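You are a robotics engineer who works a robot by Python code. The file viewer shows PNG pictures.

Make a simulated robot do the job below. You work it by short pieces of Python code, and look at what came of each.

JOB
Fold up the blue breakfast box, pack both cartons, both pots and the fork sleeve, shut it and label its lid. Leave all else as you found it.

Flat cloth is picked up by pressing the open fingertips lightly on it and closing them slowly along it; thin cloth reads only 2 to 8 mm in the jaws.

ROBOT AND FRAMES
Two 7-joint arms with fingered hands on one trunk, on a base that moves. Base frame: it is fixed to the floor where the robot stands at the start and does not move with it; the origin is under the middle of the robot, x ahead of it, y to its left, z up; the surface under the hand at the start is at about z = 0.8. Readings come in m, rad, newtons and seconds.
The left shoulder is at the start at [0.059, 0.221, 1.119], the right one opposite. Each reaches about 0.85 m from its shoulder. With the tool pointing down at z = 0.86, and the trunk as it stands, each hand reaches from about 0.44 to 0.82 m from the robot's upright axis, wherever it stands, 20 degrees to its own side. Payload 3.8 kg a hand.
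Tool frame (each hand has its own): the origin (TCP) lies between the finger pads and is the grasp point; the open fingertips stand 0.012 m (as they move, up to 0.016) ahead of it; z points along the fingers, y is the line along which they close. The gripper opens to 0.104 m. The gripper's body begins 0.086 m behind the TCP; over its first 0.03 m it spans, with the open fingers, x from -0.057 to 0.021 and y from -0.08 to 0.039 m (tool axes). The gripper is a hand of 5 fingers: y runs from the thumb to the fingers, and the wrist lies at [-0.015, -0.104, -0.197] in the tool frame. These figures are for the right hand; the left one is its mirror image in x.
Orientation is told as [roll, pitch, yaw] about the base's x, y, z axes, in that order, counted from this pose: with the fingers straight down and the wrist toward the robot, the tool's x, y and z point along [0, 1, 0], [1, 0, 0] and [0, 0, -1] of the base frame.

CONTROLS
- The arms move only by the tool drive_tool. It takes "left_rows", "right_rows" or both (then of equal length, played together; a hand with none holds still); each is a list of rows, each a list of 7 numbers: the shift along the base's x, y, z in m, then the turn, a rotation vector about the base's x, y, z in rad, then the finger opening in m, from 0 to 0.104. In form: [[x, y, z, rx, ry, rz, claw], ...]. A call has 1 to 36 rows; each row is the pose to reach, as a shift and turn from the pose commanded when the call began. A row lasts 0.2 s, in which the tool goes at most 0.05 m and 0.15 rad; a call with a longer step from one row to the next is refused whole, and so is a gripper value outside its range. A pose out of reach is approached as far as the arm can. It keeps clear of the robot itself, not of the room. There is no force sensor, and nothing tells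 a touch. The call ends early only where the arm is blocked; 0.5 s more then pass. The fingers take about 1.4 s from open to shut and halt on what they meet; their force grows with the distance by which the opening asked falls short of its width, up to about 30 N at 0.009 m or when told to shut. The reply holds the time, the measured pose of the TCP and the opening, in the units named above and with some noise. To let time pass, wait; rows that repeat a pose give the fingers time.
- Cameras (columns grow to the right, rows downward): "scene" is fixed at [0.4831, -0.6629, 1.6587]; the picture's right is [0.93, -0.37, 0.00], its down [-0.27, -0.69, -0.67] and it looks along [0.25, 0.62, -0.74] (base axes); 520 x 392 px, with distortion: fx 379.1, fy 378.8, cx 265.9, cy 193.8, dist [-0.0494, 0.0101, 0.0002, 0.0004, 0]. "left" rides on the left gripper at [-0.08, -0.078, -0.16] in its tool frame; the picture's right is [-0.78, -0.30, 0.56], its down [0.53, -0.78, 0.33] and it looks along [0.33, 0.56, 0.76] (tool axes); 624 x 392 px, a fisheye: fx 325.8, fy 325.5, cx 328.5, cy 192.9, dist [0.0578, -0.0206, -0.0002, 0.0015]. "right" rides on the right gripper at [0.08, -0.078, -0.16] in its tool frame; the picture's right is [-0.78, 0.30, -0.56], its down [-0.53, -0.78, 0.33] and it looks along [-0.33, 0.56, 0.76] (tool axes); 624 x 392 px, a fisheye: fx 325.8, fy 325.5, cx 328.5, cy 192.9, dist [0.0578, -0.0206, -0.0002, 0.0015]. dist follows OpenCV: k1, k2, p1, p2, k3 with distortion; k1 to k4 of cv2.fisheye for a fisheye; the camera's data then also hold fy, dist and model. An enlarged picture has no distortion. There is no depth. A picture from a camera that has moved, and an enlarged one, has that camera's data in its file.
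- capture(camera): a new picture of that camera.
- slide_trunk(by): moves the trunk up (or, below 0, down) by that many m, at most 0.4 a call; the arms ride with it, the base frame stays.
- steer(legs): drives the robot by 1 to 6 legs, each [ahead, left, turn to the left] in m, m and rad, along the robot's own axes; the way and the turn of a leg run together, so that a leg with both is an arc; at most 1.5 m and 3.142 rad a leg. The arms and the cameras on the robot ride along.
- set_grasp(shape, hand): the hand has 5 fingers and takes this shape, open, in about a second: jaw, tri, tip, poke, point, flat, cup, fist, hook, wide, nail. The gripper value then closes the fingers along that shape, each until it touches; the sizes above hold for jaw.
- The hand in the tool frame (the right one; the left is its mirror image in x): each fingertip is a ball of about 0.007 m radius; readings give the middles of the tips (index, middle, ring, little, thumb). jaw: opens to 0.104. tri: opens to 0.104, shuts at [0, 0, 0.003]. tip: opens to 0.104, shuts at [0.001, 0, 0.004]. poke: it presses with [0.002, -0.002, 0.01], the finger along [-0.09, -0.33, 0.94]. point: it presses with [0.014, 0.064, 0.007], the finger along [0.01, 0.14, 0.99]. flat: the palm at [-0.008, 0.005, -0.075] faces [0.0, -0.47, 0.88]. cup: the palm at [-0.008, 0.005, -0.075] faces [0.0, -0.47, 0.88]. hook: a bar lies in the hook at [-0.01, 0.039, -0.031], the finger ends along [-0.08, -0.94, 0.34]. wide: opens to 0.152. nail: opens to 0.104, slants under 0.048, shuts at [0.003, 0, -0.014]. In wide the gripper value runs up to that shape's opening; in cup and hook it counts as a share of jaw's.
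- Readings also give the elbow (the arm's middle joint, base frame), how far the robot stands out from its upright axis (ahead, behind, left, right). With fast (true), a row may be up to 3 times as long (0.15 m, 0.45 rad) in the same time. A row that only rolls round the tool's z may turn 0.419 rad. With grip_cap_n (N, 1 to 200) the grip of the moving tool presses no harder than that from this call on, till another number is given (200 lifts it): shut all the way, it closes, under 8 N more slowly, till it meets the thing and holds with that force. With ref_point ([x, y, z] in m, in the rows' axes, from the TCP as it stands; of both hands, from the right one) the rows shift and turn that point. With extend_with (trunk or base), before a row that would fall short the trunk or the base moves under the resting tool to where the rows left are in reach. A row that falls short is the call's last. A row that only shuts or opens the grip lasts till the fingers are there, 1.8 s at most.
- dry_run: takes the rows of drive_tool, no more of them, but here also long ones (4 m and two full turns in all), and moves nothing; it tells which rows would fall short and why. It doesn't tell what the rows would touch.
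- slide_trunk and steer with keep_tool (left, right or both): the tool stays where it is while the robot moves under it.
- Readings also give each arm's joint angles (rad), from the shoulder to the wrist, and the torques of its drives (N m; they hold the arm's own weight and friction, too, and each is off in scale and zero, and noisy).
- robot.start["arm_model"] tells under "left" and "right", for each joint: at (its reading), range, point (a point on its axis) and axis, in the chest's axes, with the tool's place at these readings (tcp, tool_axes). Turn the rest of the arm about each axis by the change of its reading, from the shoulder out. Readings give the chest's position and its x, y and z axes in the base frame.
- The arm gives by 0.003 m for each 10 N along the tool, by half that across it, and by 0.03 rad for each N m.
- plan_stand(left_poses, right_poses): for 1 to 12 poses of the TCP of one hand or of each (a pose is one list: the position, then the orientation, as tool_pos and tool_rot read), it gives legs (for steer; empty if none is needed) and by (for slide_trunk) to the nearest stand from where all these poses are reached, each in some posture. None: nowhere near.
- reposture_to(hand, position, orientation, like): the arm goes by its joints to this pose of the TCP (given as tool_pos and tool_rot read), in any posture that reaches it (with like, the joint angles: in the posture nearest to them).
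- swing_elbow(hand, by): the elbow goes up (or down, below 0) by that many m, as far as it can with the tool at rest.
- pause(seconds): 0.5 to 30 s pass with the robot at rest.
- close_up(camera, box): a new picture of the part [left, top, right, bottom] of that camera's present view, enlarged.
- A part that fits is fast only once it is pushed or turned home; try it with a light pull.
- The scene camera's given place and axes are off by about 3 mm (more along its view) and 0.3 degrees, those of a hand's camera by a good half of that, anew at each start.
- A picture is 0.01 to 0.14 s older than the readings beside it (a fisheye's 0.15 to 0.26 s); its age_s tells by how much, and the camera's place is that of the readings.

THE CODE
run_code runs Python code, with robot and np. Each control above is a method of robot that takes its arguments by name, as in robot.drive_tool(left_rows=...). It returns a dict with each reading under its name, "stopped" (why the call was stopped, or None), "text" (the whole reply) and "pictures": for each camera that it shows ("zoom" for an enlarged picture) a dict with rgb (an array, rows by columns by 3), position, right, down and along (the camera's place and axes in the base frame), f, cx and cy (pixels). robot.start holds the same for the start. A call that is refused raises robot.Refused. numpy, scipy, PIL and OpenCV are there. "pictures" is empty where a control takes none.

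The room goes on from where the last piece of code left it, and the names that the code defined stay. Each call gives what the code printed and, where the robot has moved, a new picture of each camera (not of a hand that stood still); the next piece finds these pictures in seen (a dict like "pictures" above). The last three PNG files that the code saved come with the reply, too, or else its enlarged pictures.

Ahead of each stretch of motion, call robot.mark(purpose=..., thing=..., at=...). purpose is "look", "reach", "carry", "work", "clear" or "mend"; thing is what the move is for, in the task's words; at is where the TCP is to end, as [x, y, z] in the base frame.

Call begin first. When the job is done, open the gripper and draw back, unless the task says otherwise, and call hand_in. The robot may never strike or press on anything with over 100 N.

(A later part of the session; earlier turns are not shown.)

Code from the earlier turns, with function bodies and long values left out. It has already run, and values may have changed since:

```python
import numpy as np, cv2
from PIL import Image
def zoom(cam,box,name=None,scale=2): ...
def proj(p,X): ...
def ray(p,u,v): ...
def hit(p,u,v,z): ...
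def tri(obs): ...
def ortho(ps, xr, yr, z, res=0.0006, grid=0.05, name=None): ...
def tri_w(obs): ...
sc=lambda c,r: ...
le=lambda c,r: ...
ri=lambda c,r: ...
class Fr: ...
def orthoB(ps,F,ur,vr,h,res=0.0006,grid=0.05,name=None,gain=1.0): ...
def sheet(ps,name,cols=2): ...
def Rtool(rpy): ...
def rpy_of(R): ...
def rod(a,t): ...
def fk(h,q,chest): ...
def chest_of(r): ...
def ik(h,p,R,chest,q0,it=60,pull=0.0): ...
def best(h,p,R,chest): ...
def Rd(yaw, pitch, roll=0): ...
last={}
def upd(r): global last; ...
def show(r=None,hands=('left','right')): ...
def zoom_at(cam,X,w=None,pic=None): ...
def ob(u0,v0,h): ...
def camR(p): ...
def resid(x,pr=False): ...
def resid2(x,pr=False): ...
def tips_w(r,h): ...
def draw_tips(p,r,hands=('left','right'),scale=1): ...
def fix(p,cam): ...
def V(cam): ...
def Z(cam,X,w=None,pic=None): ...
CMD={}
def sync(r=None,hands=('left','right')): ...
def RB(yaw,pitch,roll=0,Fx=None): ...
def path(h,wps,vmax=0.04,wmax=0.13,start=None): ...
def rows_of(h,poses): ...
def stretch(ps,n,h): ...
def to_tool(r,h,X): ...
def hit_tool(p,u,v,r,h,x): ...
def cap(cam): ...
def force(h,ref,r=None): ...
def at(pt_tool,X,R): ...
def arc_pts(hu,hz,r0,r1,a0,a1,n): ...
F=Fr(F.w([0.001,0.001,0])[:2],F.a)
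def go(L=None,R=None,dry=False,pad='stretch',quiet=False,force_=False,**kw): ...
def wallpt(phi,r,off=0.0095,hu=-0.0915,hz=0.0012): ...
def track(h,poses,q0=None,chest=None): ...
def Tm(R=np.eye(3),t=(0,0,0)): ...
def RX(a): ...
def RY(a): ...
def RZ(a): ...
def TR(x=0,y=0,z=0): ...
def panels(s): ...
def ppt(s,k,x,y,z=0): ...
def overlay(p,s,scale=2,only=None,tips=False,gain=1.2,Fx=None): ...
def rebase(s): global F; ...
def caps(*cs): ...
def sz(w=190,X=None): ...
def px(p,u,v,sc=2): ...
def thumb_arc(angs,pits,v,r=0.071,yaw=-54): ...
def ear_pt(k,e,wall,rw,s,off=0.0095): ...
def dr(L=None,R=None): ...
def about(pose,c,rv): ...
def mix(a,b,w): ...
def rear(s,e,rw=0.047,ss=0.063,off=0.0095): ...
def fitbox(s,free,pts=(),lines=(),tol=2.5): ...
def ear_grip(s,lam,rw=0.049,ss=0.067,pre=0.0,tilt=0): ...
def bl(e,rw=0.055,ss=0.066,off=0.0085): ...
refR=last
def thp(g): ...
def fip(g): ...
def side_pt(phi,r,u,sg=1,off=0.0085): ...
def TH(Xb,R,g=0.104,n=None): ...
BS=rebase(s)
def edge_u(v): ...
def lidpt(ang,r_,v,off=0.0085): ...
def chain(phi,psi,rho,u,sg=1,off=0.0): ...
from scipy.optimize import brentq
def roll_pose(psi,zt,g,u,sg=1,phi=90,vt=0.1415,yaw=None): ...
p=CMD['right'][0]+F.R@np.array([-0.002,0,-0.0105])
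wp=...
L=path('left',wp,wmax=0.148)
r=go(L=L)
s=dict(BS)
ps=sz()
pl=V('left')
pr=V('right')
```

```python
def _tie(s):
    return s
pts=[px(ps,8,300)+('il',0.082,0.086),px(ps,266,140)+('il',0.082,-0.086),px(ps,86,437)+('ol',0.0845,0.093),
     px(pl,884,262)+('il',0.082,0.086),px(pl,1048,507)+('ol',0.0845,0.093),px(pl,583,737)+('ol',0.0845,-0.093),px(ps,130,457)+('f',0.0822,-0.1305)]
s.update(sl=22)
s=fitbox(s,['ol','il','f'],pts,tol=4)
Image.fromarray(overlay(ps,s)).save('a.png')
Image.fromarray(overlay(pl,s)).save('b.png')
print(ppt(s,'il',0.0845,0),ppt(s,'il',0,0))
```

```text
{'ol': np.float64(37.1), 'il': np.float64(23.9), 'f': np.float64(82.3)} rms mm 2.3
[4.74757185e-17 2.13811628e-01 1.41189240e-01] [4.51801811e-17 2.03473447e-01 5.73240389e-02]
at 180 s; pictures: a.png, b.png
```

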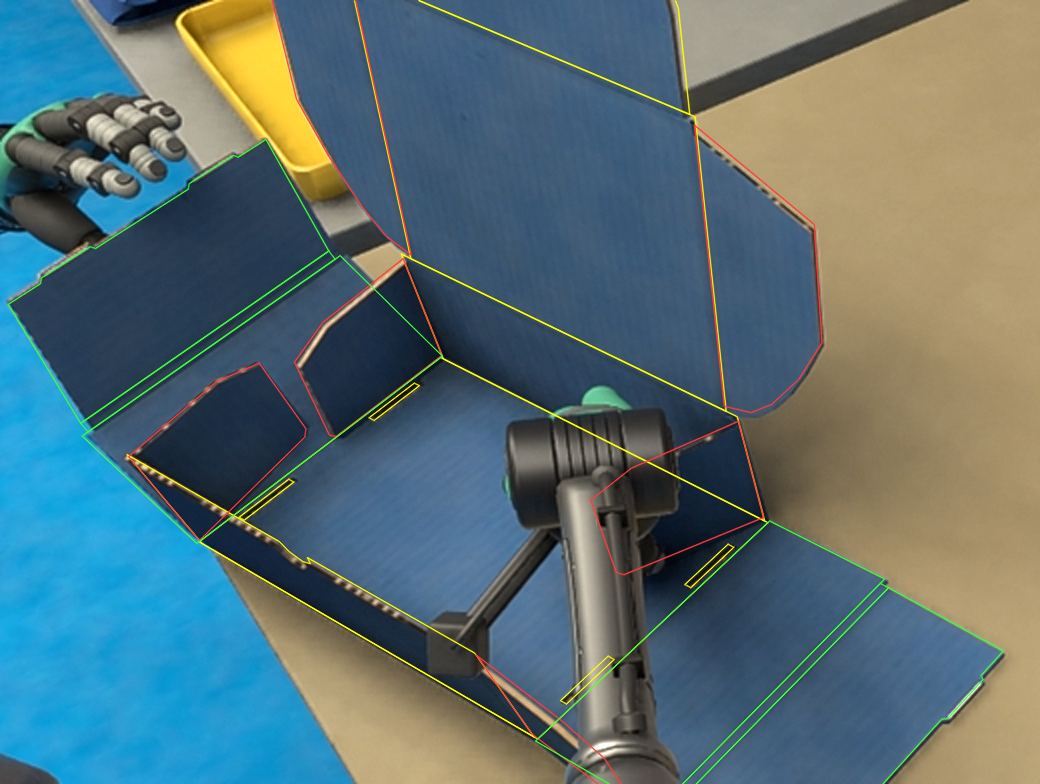

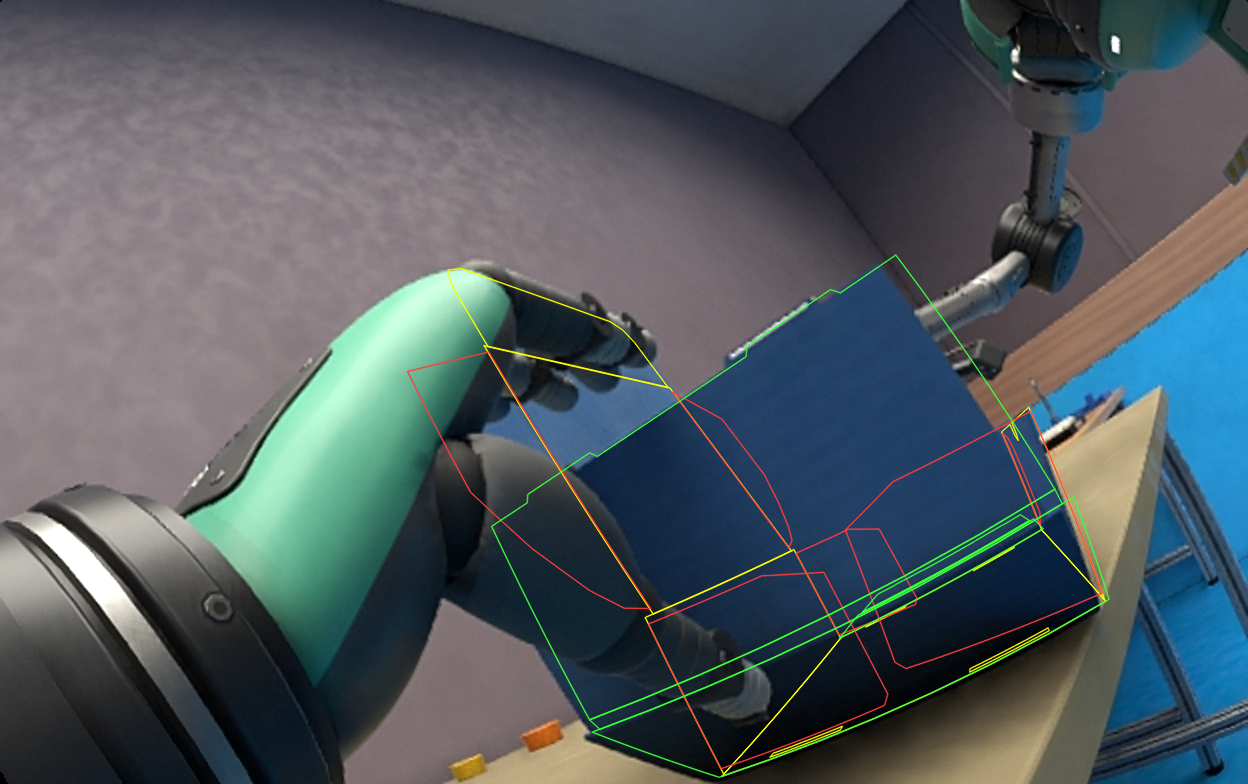

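```python
BS.update(s)
def roll2(phi,psi,rt,g,u,sg=1,yaw=None):
    d=g+0.0138; T=side_pt(phi,rt,u,sg,0.0083)
    rho=brentq(lambda r_:np.linalg.norm(chain(phi,psi,r_,u,sg,0.0085)-T)-d,0.0,0.15)
    D=chain(phi,psi,rho,u,sg,0.0085)-T; pt=np.degrees(np.arctan2(D[2],-sg*D[1]))+np.degrees(0.002/d)
    R_=RB(-sg*89.5 if yaw is None else yaw,pt)
    return TH(T,R_,g),rho,pt,T
wp=[TH([0.008,0.268,0.054],RB(-89.5,75),0.095),TH([0.008,0.266,0.046],RB(-89.5,76),0.078),TH([0.008,0.260,0.040],RB(-89.5,76),0.06),TH([0.008,0.245,0.037],RB(-89.5,76),0.06),TH([0.008,0.215,0.036],RB(-89.5,76),0.06)]
for phi,psi in ((40,88),(47,88),(54,88),(61,88),(68,88),(75,88),(82,88),(88,90)):
    w,rho,pt,T=roll2(phi,psi,0.066,0.06,0.008); print(phi,psi,round(rho,3),round(pt,1),T.round(3)); wp.append(w)
L=path('left',wp,wmax=0.148)
robot.mark(purpose='work',thing='left side wall of the breakfast box',at=L[-1][0].tolist())
r=go(L=L)
print(force('right',refR))
caps()
s=dict(BS); s.update(ol=88,sl=45,il=45)
ps=sz(); Image.fromarray(overlay(ps,s)).save('a.png')
pl=V('left'); pr=V('right')
Image.fromarray(overlay(pl,s)).save('b.png')
Image.fromarray(overlay(pr,s)).save('c.png')
```

```text
40 88 0.054 78.3 [0.008 0.189 0.037]
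47 88 0.054 71.3 [0.008 0.184 0.044]
54 88 0.054 64.3 [0.008 0.179 0.05 ]
61 88 0.054 57.3 [0.008 0.172 0.055]
68 88 0.054 50.3 [0.008 0.165 0.059]
75 88 0.054 43.3 [0.008 0.158 0.063]
82 88 0.054 36.3 [0.008 0.15  0.065]
88 90 0.054 28.6 [0.008 0.144 0.067]
t 182.8 stopped None base [-0.0051, -0.0019, 0.57] chest [-0.0015, -0.0011, 1.1876] [0.8345, 0.5417, -0.1009]
left B [0.0071 0.1111 0.0865] ypr [-89.5  29.7  -0.2] gap 0.0606 jaw q [0.578, 0.965, -0.721, 1.77, -1.019, 0.979, 1.819] elb [-0.126  0.455  1.031] tau [6.25, 3.0, 6.08, 2.83, 0.23, -0.59, -0.26]
  err left [-1.6 -1.1  0.3] rot [-1.1  0.1 -0. ] tipsB [[0.0018, 0.0779, 0.1012], [0.0177, 0.0781, 0.1018], [0.0346, 0.0768, 0.1046], [0.049, 0.0831, 0.1166], [0.0073, 0.1436, 0.0652]]
[-0.7 -5.  23.5]
at 183 s; pictures: scene, left, a.png, b.png, c.png
```

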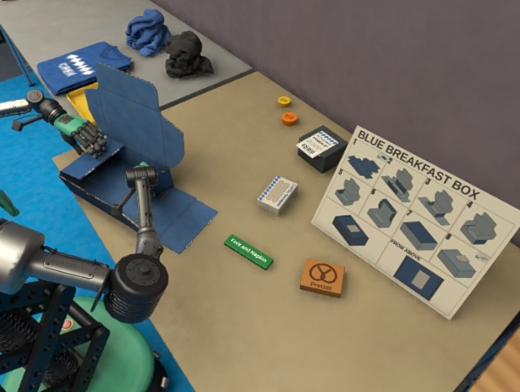

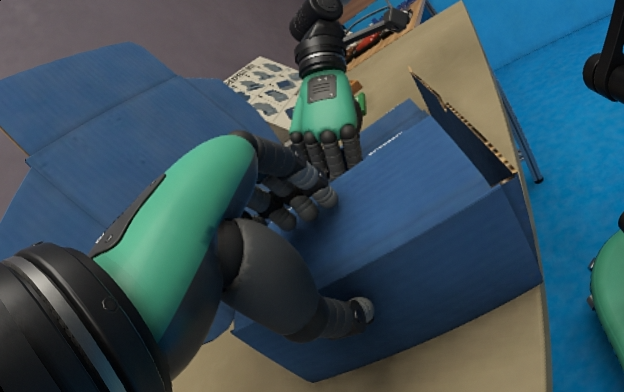

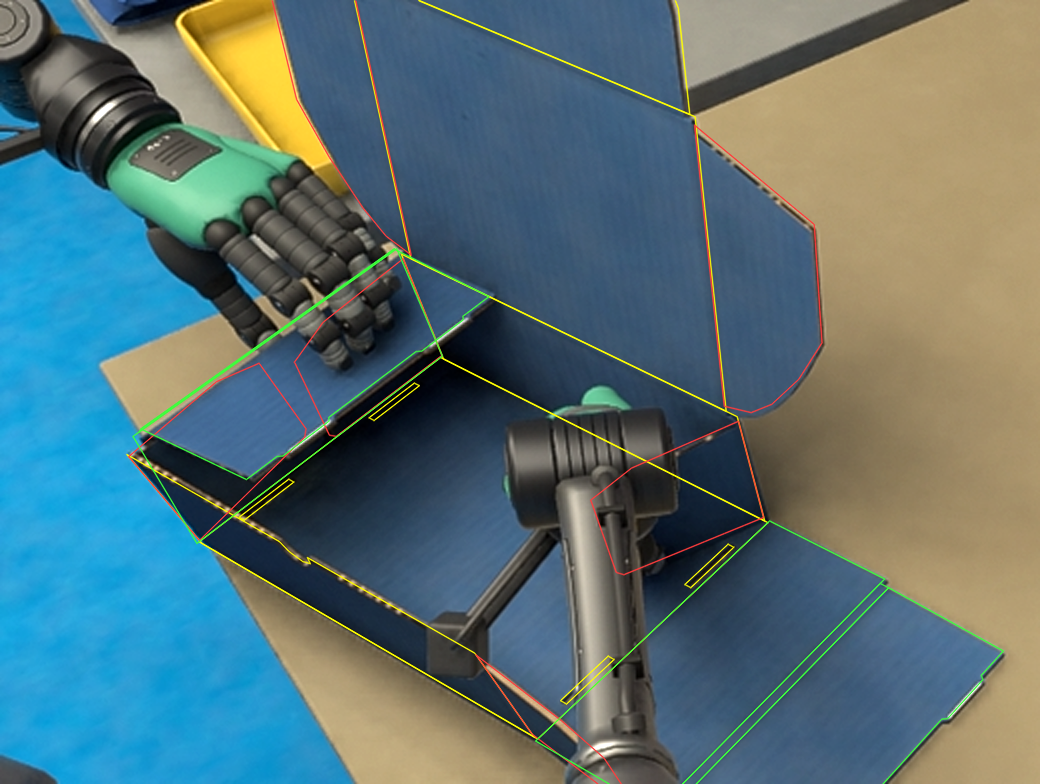

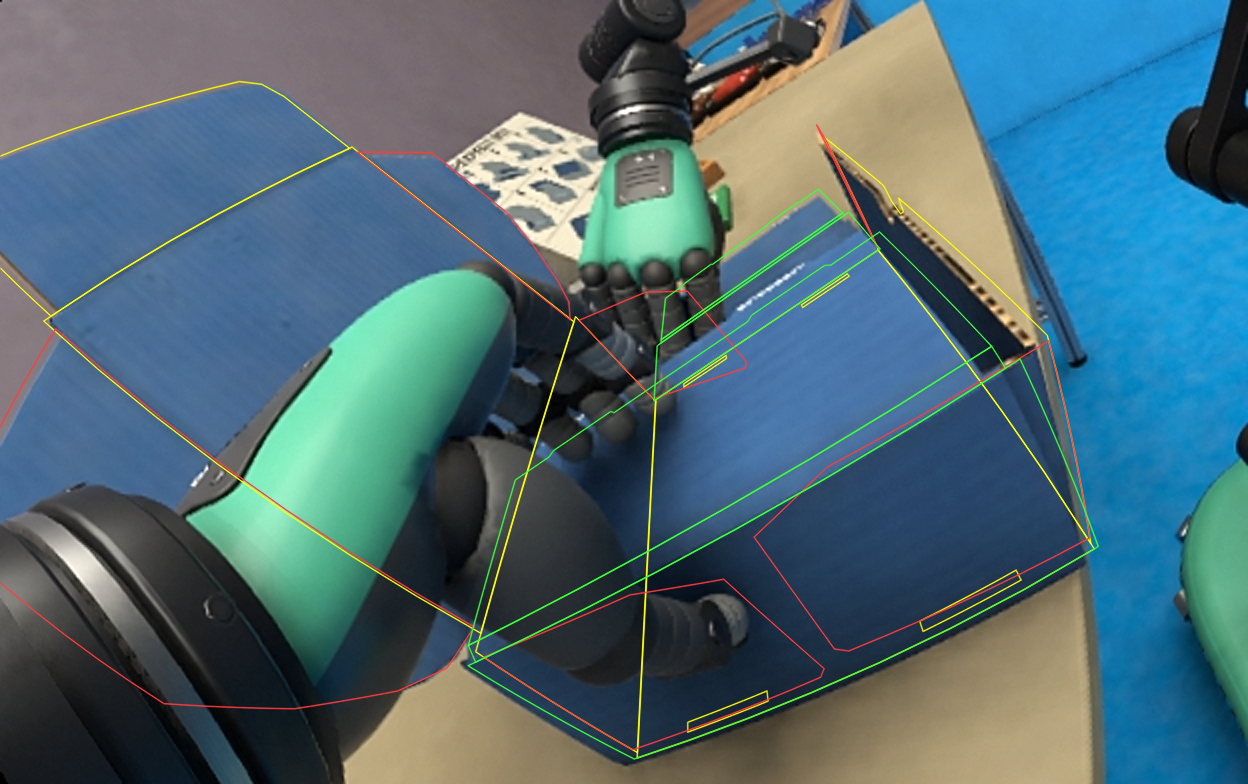

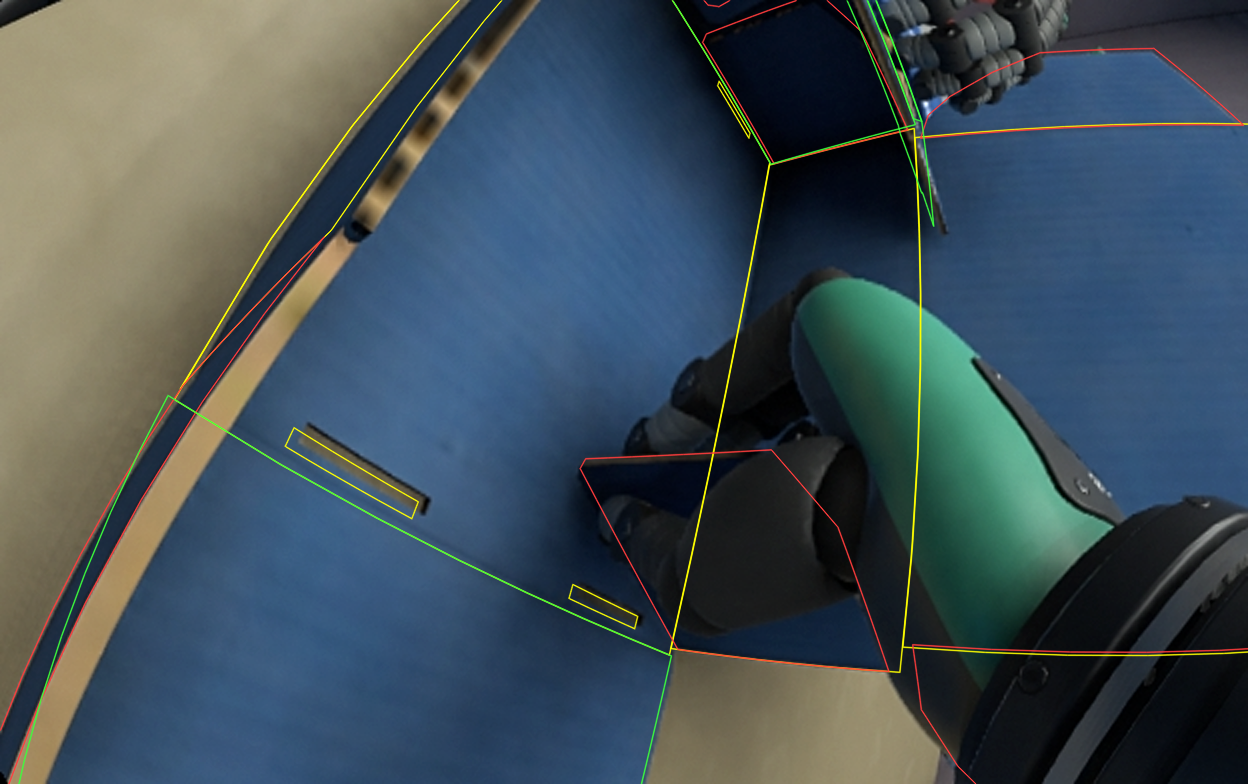

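```python
wp=[]
for phi,psi,rt,g in ((89.5,100,0.064,0.06),(90,110,0.062,0.06),(90,120,0.060,0.06),(90,126,0.058,0.06)):
    w,rho,pt,T=roll2(phi,psi,rt,g,0.008); print(phi,psi,round(rho,3),round(pt,1),T.round(3)); wp.append(w)
L=path('left',wp,wmax=0.148)
robot.mark(purpose='work',thing='left inner wall of the breakfast box',at=L[-1][0].tolist())
r=go(L=L)
print(force('right',refR))
caps()
s=dict(BS); s.update(ol=90,sl=63,il=63,f=85)
ps=sz(); Image.fromarray(overlay(ps,s)).save('a.png')
pl=V('left'); pr=V('right')
Image.fromarray(overlay(pl,s)).save('b.png')
Image.fromarray(overlay(pr,s)).save('c.png')
```

```text
89.5 100 0.057 20.1 [0.008 0.142 0.065]
90 110 0.06 12.0 [0.008 0.141 0.063]
90 120 0.065 3.5 [0.008 0.141 0.061]
90 126 0.068 -1.5 [0.008 0.141 0.059]
t 184.5 stopped None base [-0.0051, -0.0019, 0.57] chest [-0.0014, -0.0009, 1.1876] [0.8346, 0.5415, -0.1011]
left B [0.009  0.1047 0.0589] ypr [-89.3  -0.3   0.1] gap 0.0599 jaw q [0.911, 0.881, -1.021, 1.857, -1.614, 1.126, 2.395] elb [-0.065  0.466  1.054] tau [7.29, 1.24, 6.23, 2.07, 0.22, -0.52, -0.15]
  err left [ 0.3  0.2 -1.4] rot [-1.2 -0.1  0.2] tipsB [[0.0039, 0.0685, 0.055], [0.0205, 0.0665, 0.0553], [0.0367, 0.066, 0.0574], [0.0511, 0.0655, 0.071], [0.0085, 0.1428, 0.0559]]
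[-1.  -5.2 24.8]
at 185 s; pictures: scene, left, a.png, b.png, c.png
```

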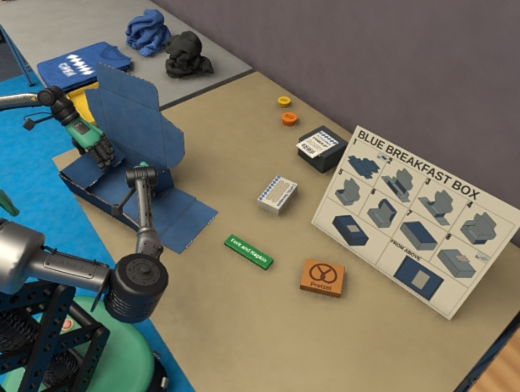

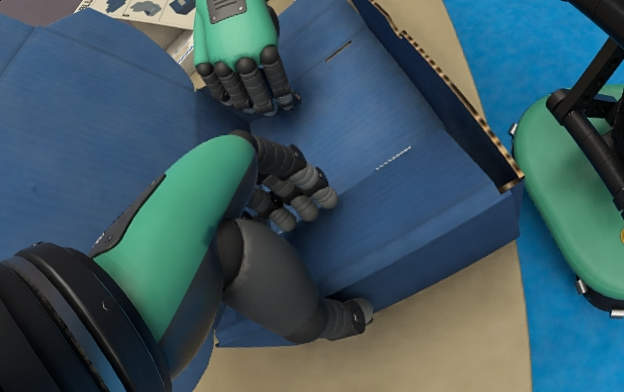

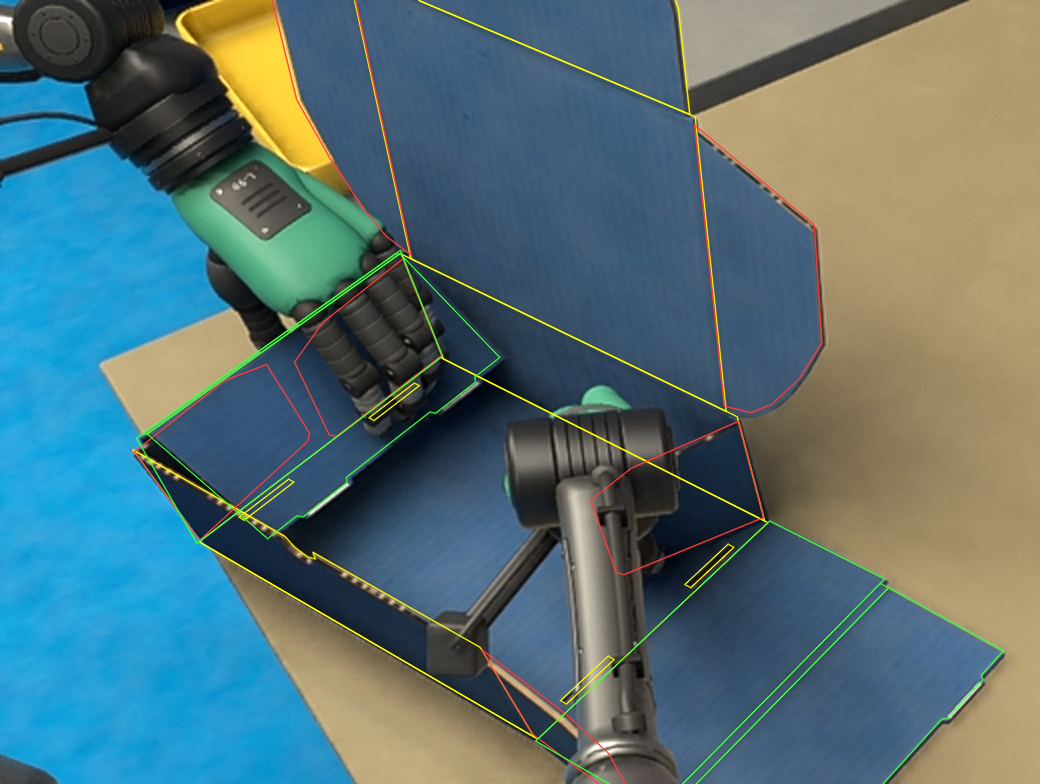

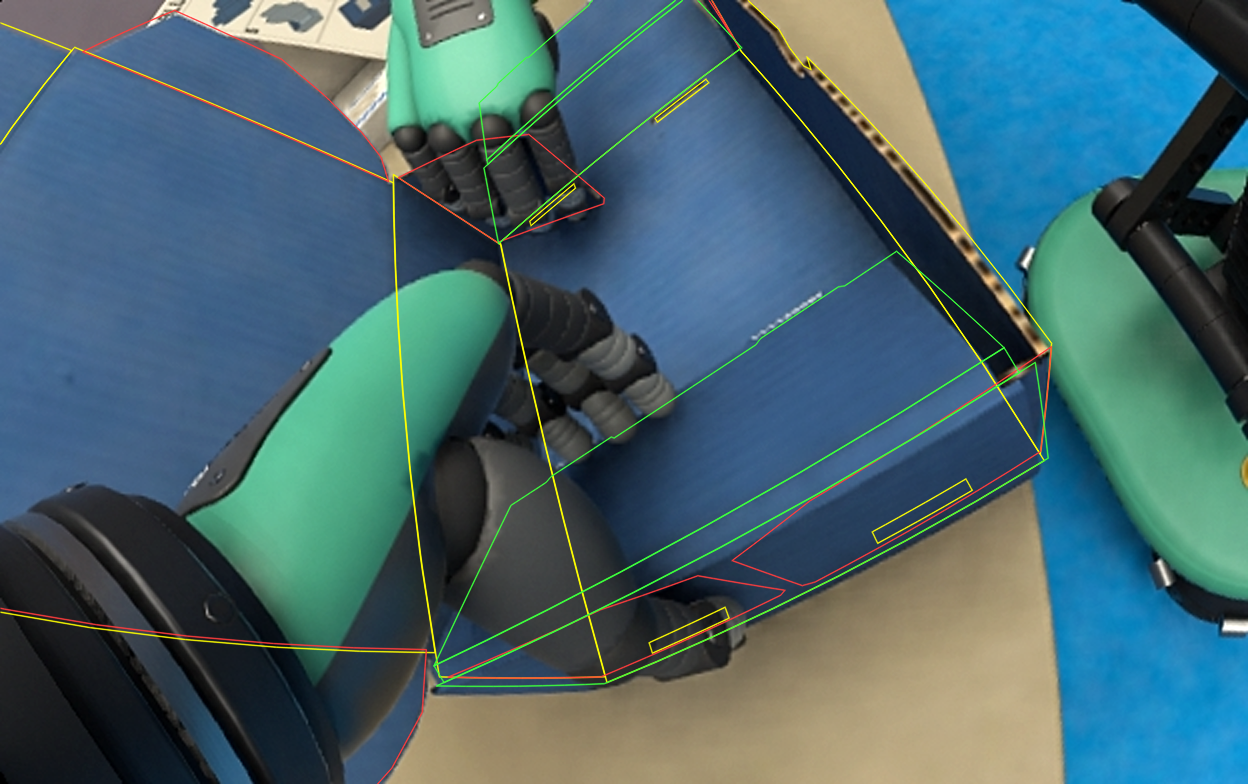

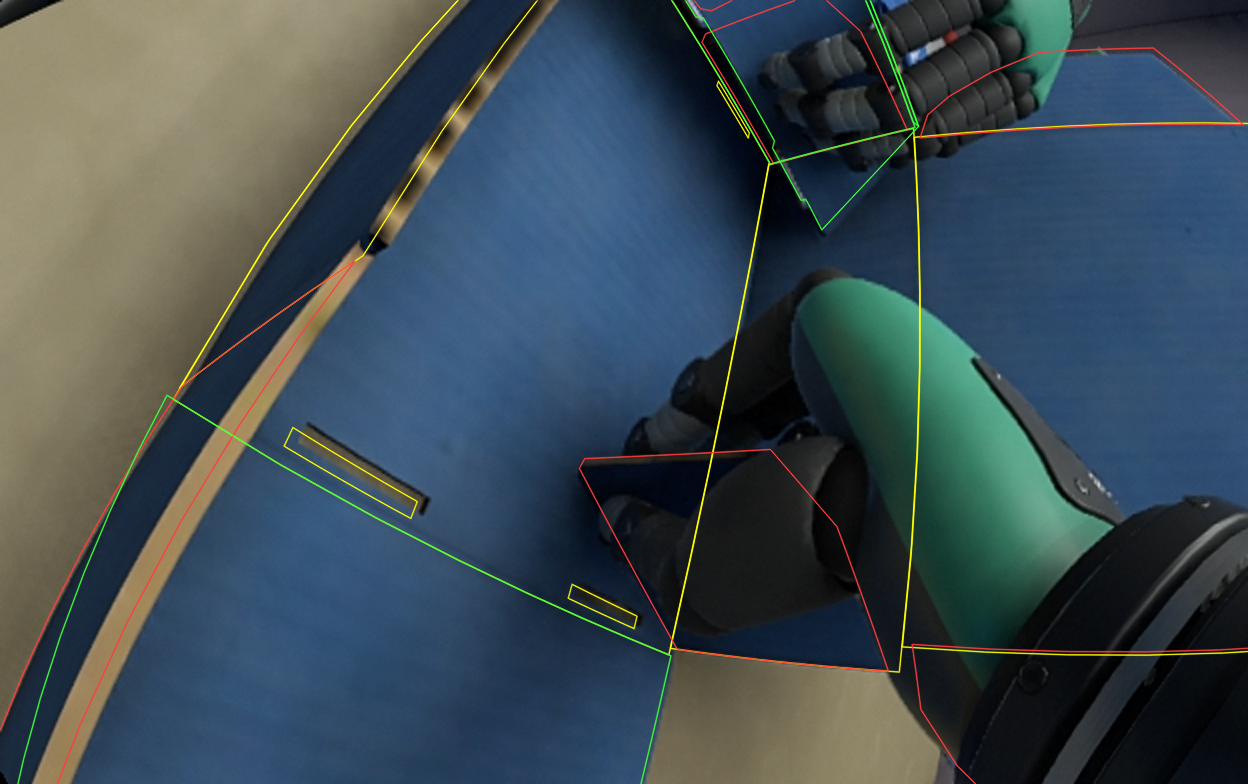

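```python
Rq=RB(-89.7,-1.2)
wp=[]
for g,z in ((0.054,0.048),(0.044,0.041),(0.033,0.038),(0.0225,0.037),(0.0137,0.036),(0.008,0.036)):
    wp.append(TH([0.008,0.1405,z],Rq,g))
L=path('left',wp); L.append((L[-1][0],Rq,0.0))
robot.mark(purpose='work',thing='left inner wall of the breakfast box',at=L[-1][0].tolist())
r=go(L=L)
print(r['text'])
print(force('right',refR))
caps()
s=dict(BS); s.update(ol=90,sl=90,il=90,f=86)
ps=sz(); Image.fromarray(overlay(ps,s)).save('a.png')
pl=V('left'); pr=V('right')
z1=Z('scene',F.w([0,0.127,0.02]),w=80); z2=Z('right',F.w([0.03,0.127,0.02]),w=130)
sheet([z1,z2],'b.png')
Image.fromarray(overlay(pl,s)).save('c.png')
```

```text
t 188.1 stopped None base [-0.0051, -0.0018, 0.57] chest [-0.0024, -0.0008, 1.1872] [0.8345, 0.5417, -0.1015]
left B [0.0078 0.1293 0.0359] ypr [-89.4  -0.4  -0.2] gap 0.0215 jaw q [0.853, 0.929, -1.014, 1.831, -1.585, 1.093, 2.304] elb [-0.084  0.468  1.053] tau [9.11, 0.34, 8.47, 4.01, 0.87, -1.54, -0.08]
  err left [-0.7 -0.3 -1.9] rot [-0.8  0.2  0.3] tipsB [[0.0018, 0.113, 0.0327], [0.0196, 0.1117, 0.0328], [0.0349, 0.1078, 0.0357], [0.0513, 0.1132, 0.0474], [0.0071, 0.1411, 0.0354]]
t: 188.1
left_tool_pos: [0.2905, 0.3401, 0.8359]
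left_tool_rot: [-0.003, 0.007, -0.918]
left_finger_gap: 0.0215
left_shape: jaw
left_fingertips: [[-0.0061, 0.0163, 0.0031], [0.0117, 0.0178, 0.0029], [0.0269, 0.0218, 0.0], [0.0433, 0.0165, -0.0117], [-0.0005, -0.0118, 0.0006]]
left_joint angles: [0.853, 0.929, -1.014, 1.831, -1.585, 1.093, 2.304]
left_joint torques: [9.11, 0.34, 8.47, 4.01, 0.87, -1.54, -0.08]
left_elbow: [-0.0837, 0.4679, 1.0529]
right_tool_pos: [0.4447, 0.1721, 0.819]
right_tool_rot: [-0.412, -0.011, 2.086]
right_finger_gap: 0.0008
right_shape: jaw
right_fingertips: [[0.0051, 0.0049, 0.0043], [-0.0111, 0.0018, 0.0018], [-0.0259, -0.0019, -0.0012], [-0.0418, 0.0003, -0.0134], [0.0024, -0.0069, 0.0017]]
right_joint angles: [0.834, 0.948, -1.134, 1.941, 1.166, -0.728, -0.796]
right_joint torques: [0.45, 2.89, -2.72, -0.37, 0.3, -1.35, 0.14]
right_elbow: [0.3889, -0.2743, 1.0481]
left joints allow a turn about the tool's z of: [5.585, -0.524]
trunk travel left (down, up): [-0.261, 0.196]
robot x, y, heading: [-0.0051, -0.0018, 0.57]
stands out: [0.511, 0.376, 0.518, 0.517]
chest position: [-0.0024, -0.0008, 1.1872]
chest axes: [[0.8345, 0.5417, -0.1015], [-0.5445, 0.8387, -0.0008], [0.0847, 0.0559, 0.9948]]
[-1.2 -5.1 24.5]
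at 188 s; pictures: scene, left, a.png, b.png, c.png
```

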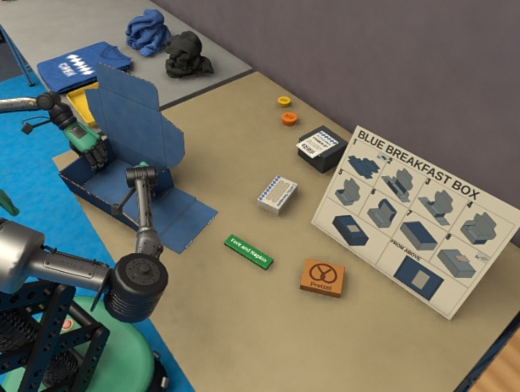

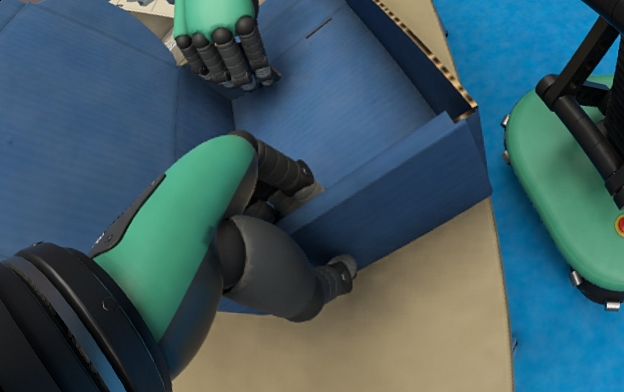

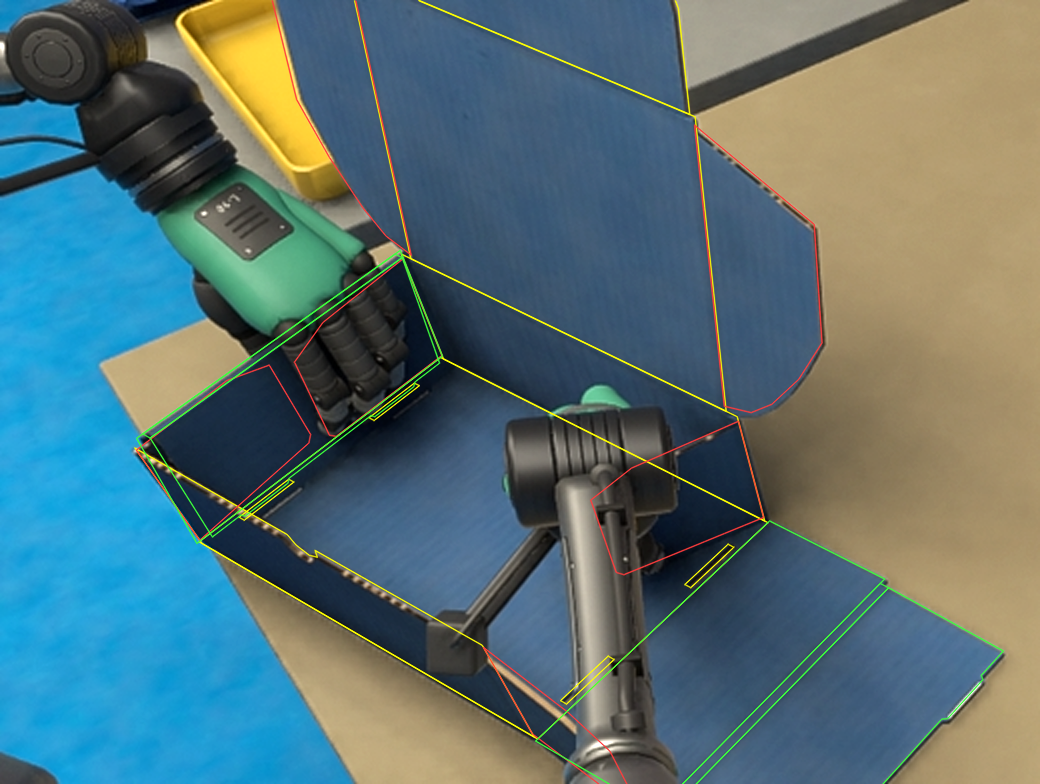

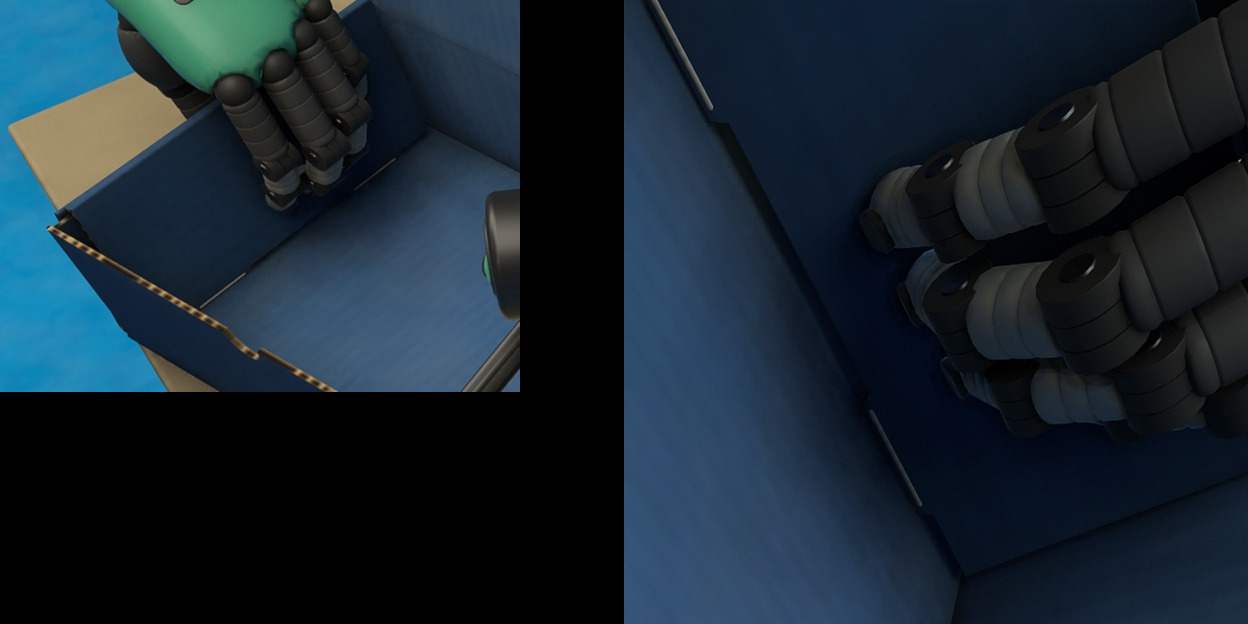

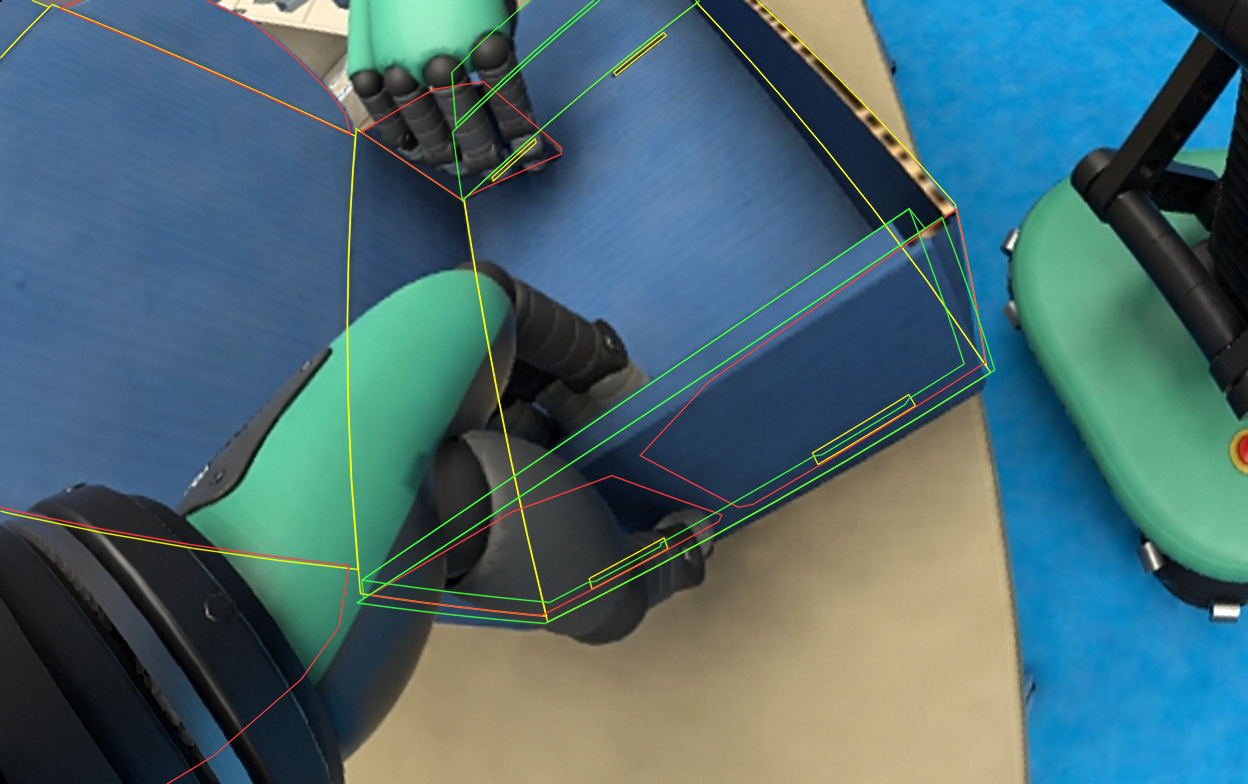

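```python
p,Rq,_=CMD['left']
p1=p+np.array([0,0,-0.006]); p2=p+np.array([0,0,-0.016])
L=[(p+F.R@np.array([0,-0.002,0]),Rq,0.028),(p1+F.R@np.array([0,-0.003,0]),Rq,0.030),(p2+F.R@np.array([0,-0.003,0]),Rq,0.030),(p2+F.R@np.array([0,-0.001,0]),Rq,0.015),(p2,Rq,0.0),(p2,Rq,0.0),(p2,Rq,0.0)]
robot.mark(purpose='work',thing='left inner wall of the breakfast box',at=L[-1][0].tolist())
r=go(L=L)
print(r['left_fingertips'])
caps()
z1=Z('scene',F.w([0,0.127,0.02]),w=80); z2=Z('right',F.w([0.03,0.127,0.02]),w=130)
sheet([z1,z2],'b.png')
```

```text
t 190.1 stopped None base [-0.0051, -0.0019, 0.57] chest [-0.004, -0.0003, 1.1871] [0.8346, 0.5415, -0.1009]
left B [0.0071 0.1296 0.0199] ypr [-89.4  -0.4  -0.2] gap 0.0139 jaw q [0.838, 0.916, -1.023, 1.803, -1.593, 1.075, 2.278] elb [-0.084  0.467  1.046] tau [8.24, -1.19, 7.03, 3.69, 0.78, -2.02, -0.17]
  err left [-1.4 -0.1 -1.9] rot [-0.8  0.2  0.3] tipsB [[0.002, 0.1185, 0.0183], [0.0189, 0.1187, 0.0186], [0.0343, 0.1168, 0.0192], [0.0492, 0.1163, 0.0316], [0.0056, 0.1373, 0.0196]]
[[-0.0052, 0.0111, 0.0015], [0.0117, 0.011, 0.0012], [0.0271, 0.0131, 0.0005], [0.0419, 0.0137, -0.0119], [-0.0014, -0.0077, 0.0004]]
at 190 s; pictures: scene, left, b.png
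```

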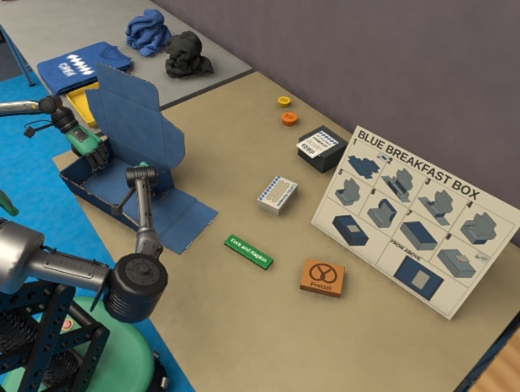

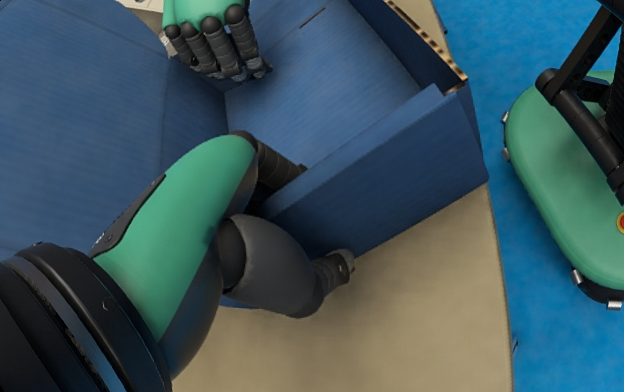

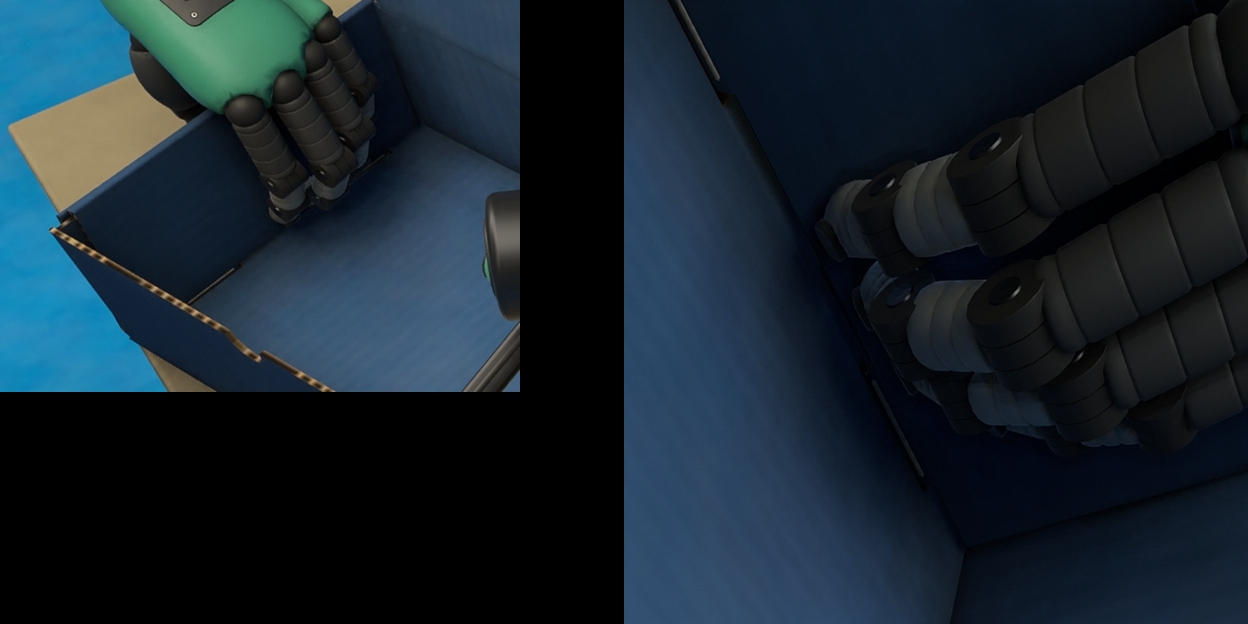

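```python
def bright(p,g=0.6,sc=1):
    im=(255*(p['rgb']/255.)**g).astype(np.uint8); return cv2.resize(im,None,fx=sc,fy=sc,interpolation=cv2.INTER_CUBIC) if sc!=1 else im
z2=Z('right',F.w([-0.02,0.127,0.01]),w=100); z3=Z('right',F.w([0.06,0.127,0.01]),w=70)
z1=Z('scene',F.w([-0.05,0.127,0.04]),w=45); z4=Z('left',F.w([-0.08,0.13,0.085]),w=120)
sheet([bright(z2,0.5),bright(z3,0.5),bright(z1),bright(z4,0.8)],'b.png')
```

```text
at 190 s; pictures: b.png
```

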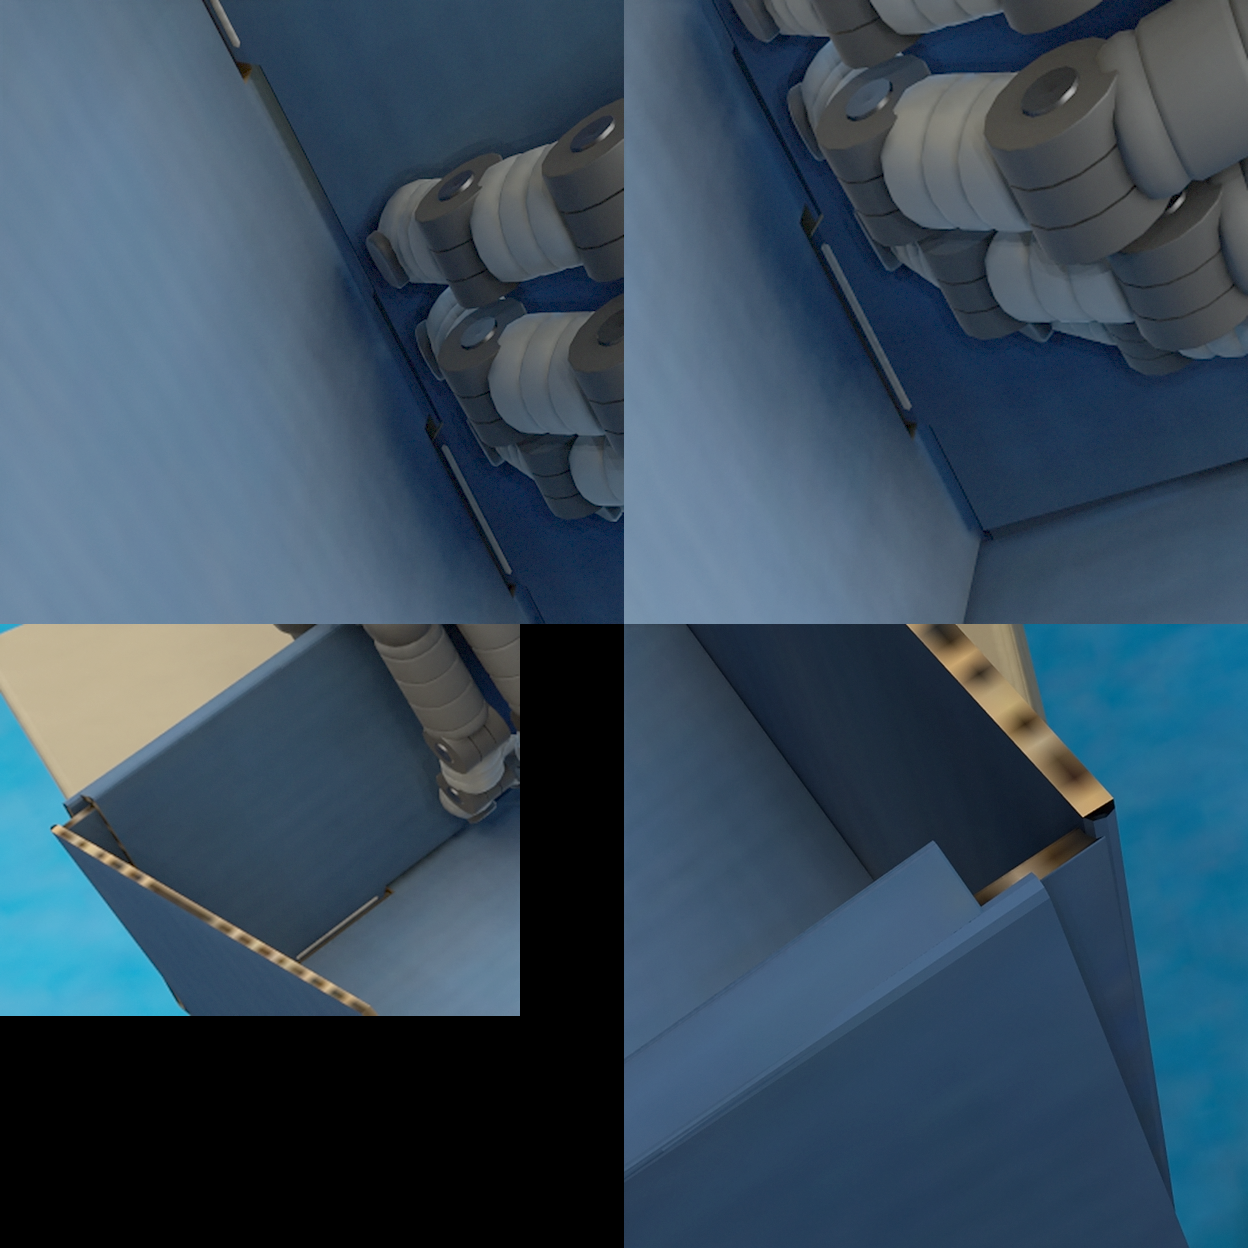

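```python
refL=last
p,Rq,_=CMD['left']
L=path('left',[(p+np.array([0,0,-0.012]),None,0.0,3)])
robot.mark(purpose='work',thing='left inner wall tabs of the breakfast box',at=L[-1][0].tolist())
r=go(L=L)
print(r['left_fingertips'],force('left',refL)); print([k for k in r if k not in refR or 'click' in k]); print('click' in r['text'])
caps()
z2=Z('right',F.w([-0.02,0.127,0.01]),w=100); z3=Z('right',F.w([0.06,0.127,0.01]),w=70)
z1=Z('scene',F.w([-0.05,0.127,0.04]),w=45); z4=Z('left',F.w([-0.08,0.13,0.085]),w=120)
sheet([bright(z2,0.5),bright(z3,0.5),bright(z1),bright(z4,0.8)],'b.png')
```

```text
t 191.0 stopped None base [-0.0051, -0.0018, 0.57] chest [-0.005, -0.0017, 1.1878] [0.8347, 0.5418, -0.0987]
left B [0.0094 0.1307 0.0206] ypr [-89.4  -0.1   0.3] gap 0.0141 jaw q [0.831, 0.913, -1.021, 1.794, -1.593, 1.066, 2.265] elb [-0.087  0.465  1.048] tau [3.02, -1.64, 0.45, 0.81, -0.43, -1.79, -0.43]
  err left [ 0.9  1.  10.8] rot [-1.1 -0.4  0.3] tipsB [[0.0034, 0.1211, 0.0192], [0.0197, 0.1206, 0.0195], [0.0371, 0.1187, 0.0209], [0.0513, 0.1174, 0.0327], [0.0079, 0.1383, 0.0202]]
[[-0.0061, 0.0095, 0.0014], [0.0102, 0.0102, 0.0012], [0.0276, 0.0122, -0.0001], [0.0419, 0.0137, -0.0119], [-0.0014, -0.0077, 0.0004]] [-2.   3.6 17.7]
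["left joints allow a turn about the tool's z of"]
False
at 191 s; pictures: scene, b.png
```

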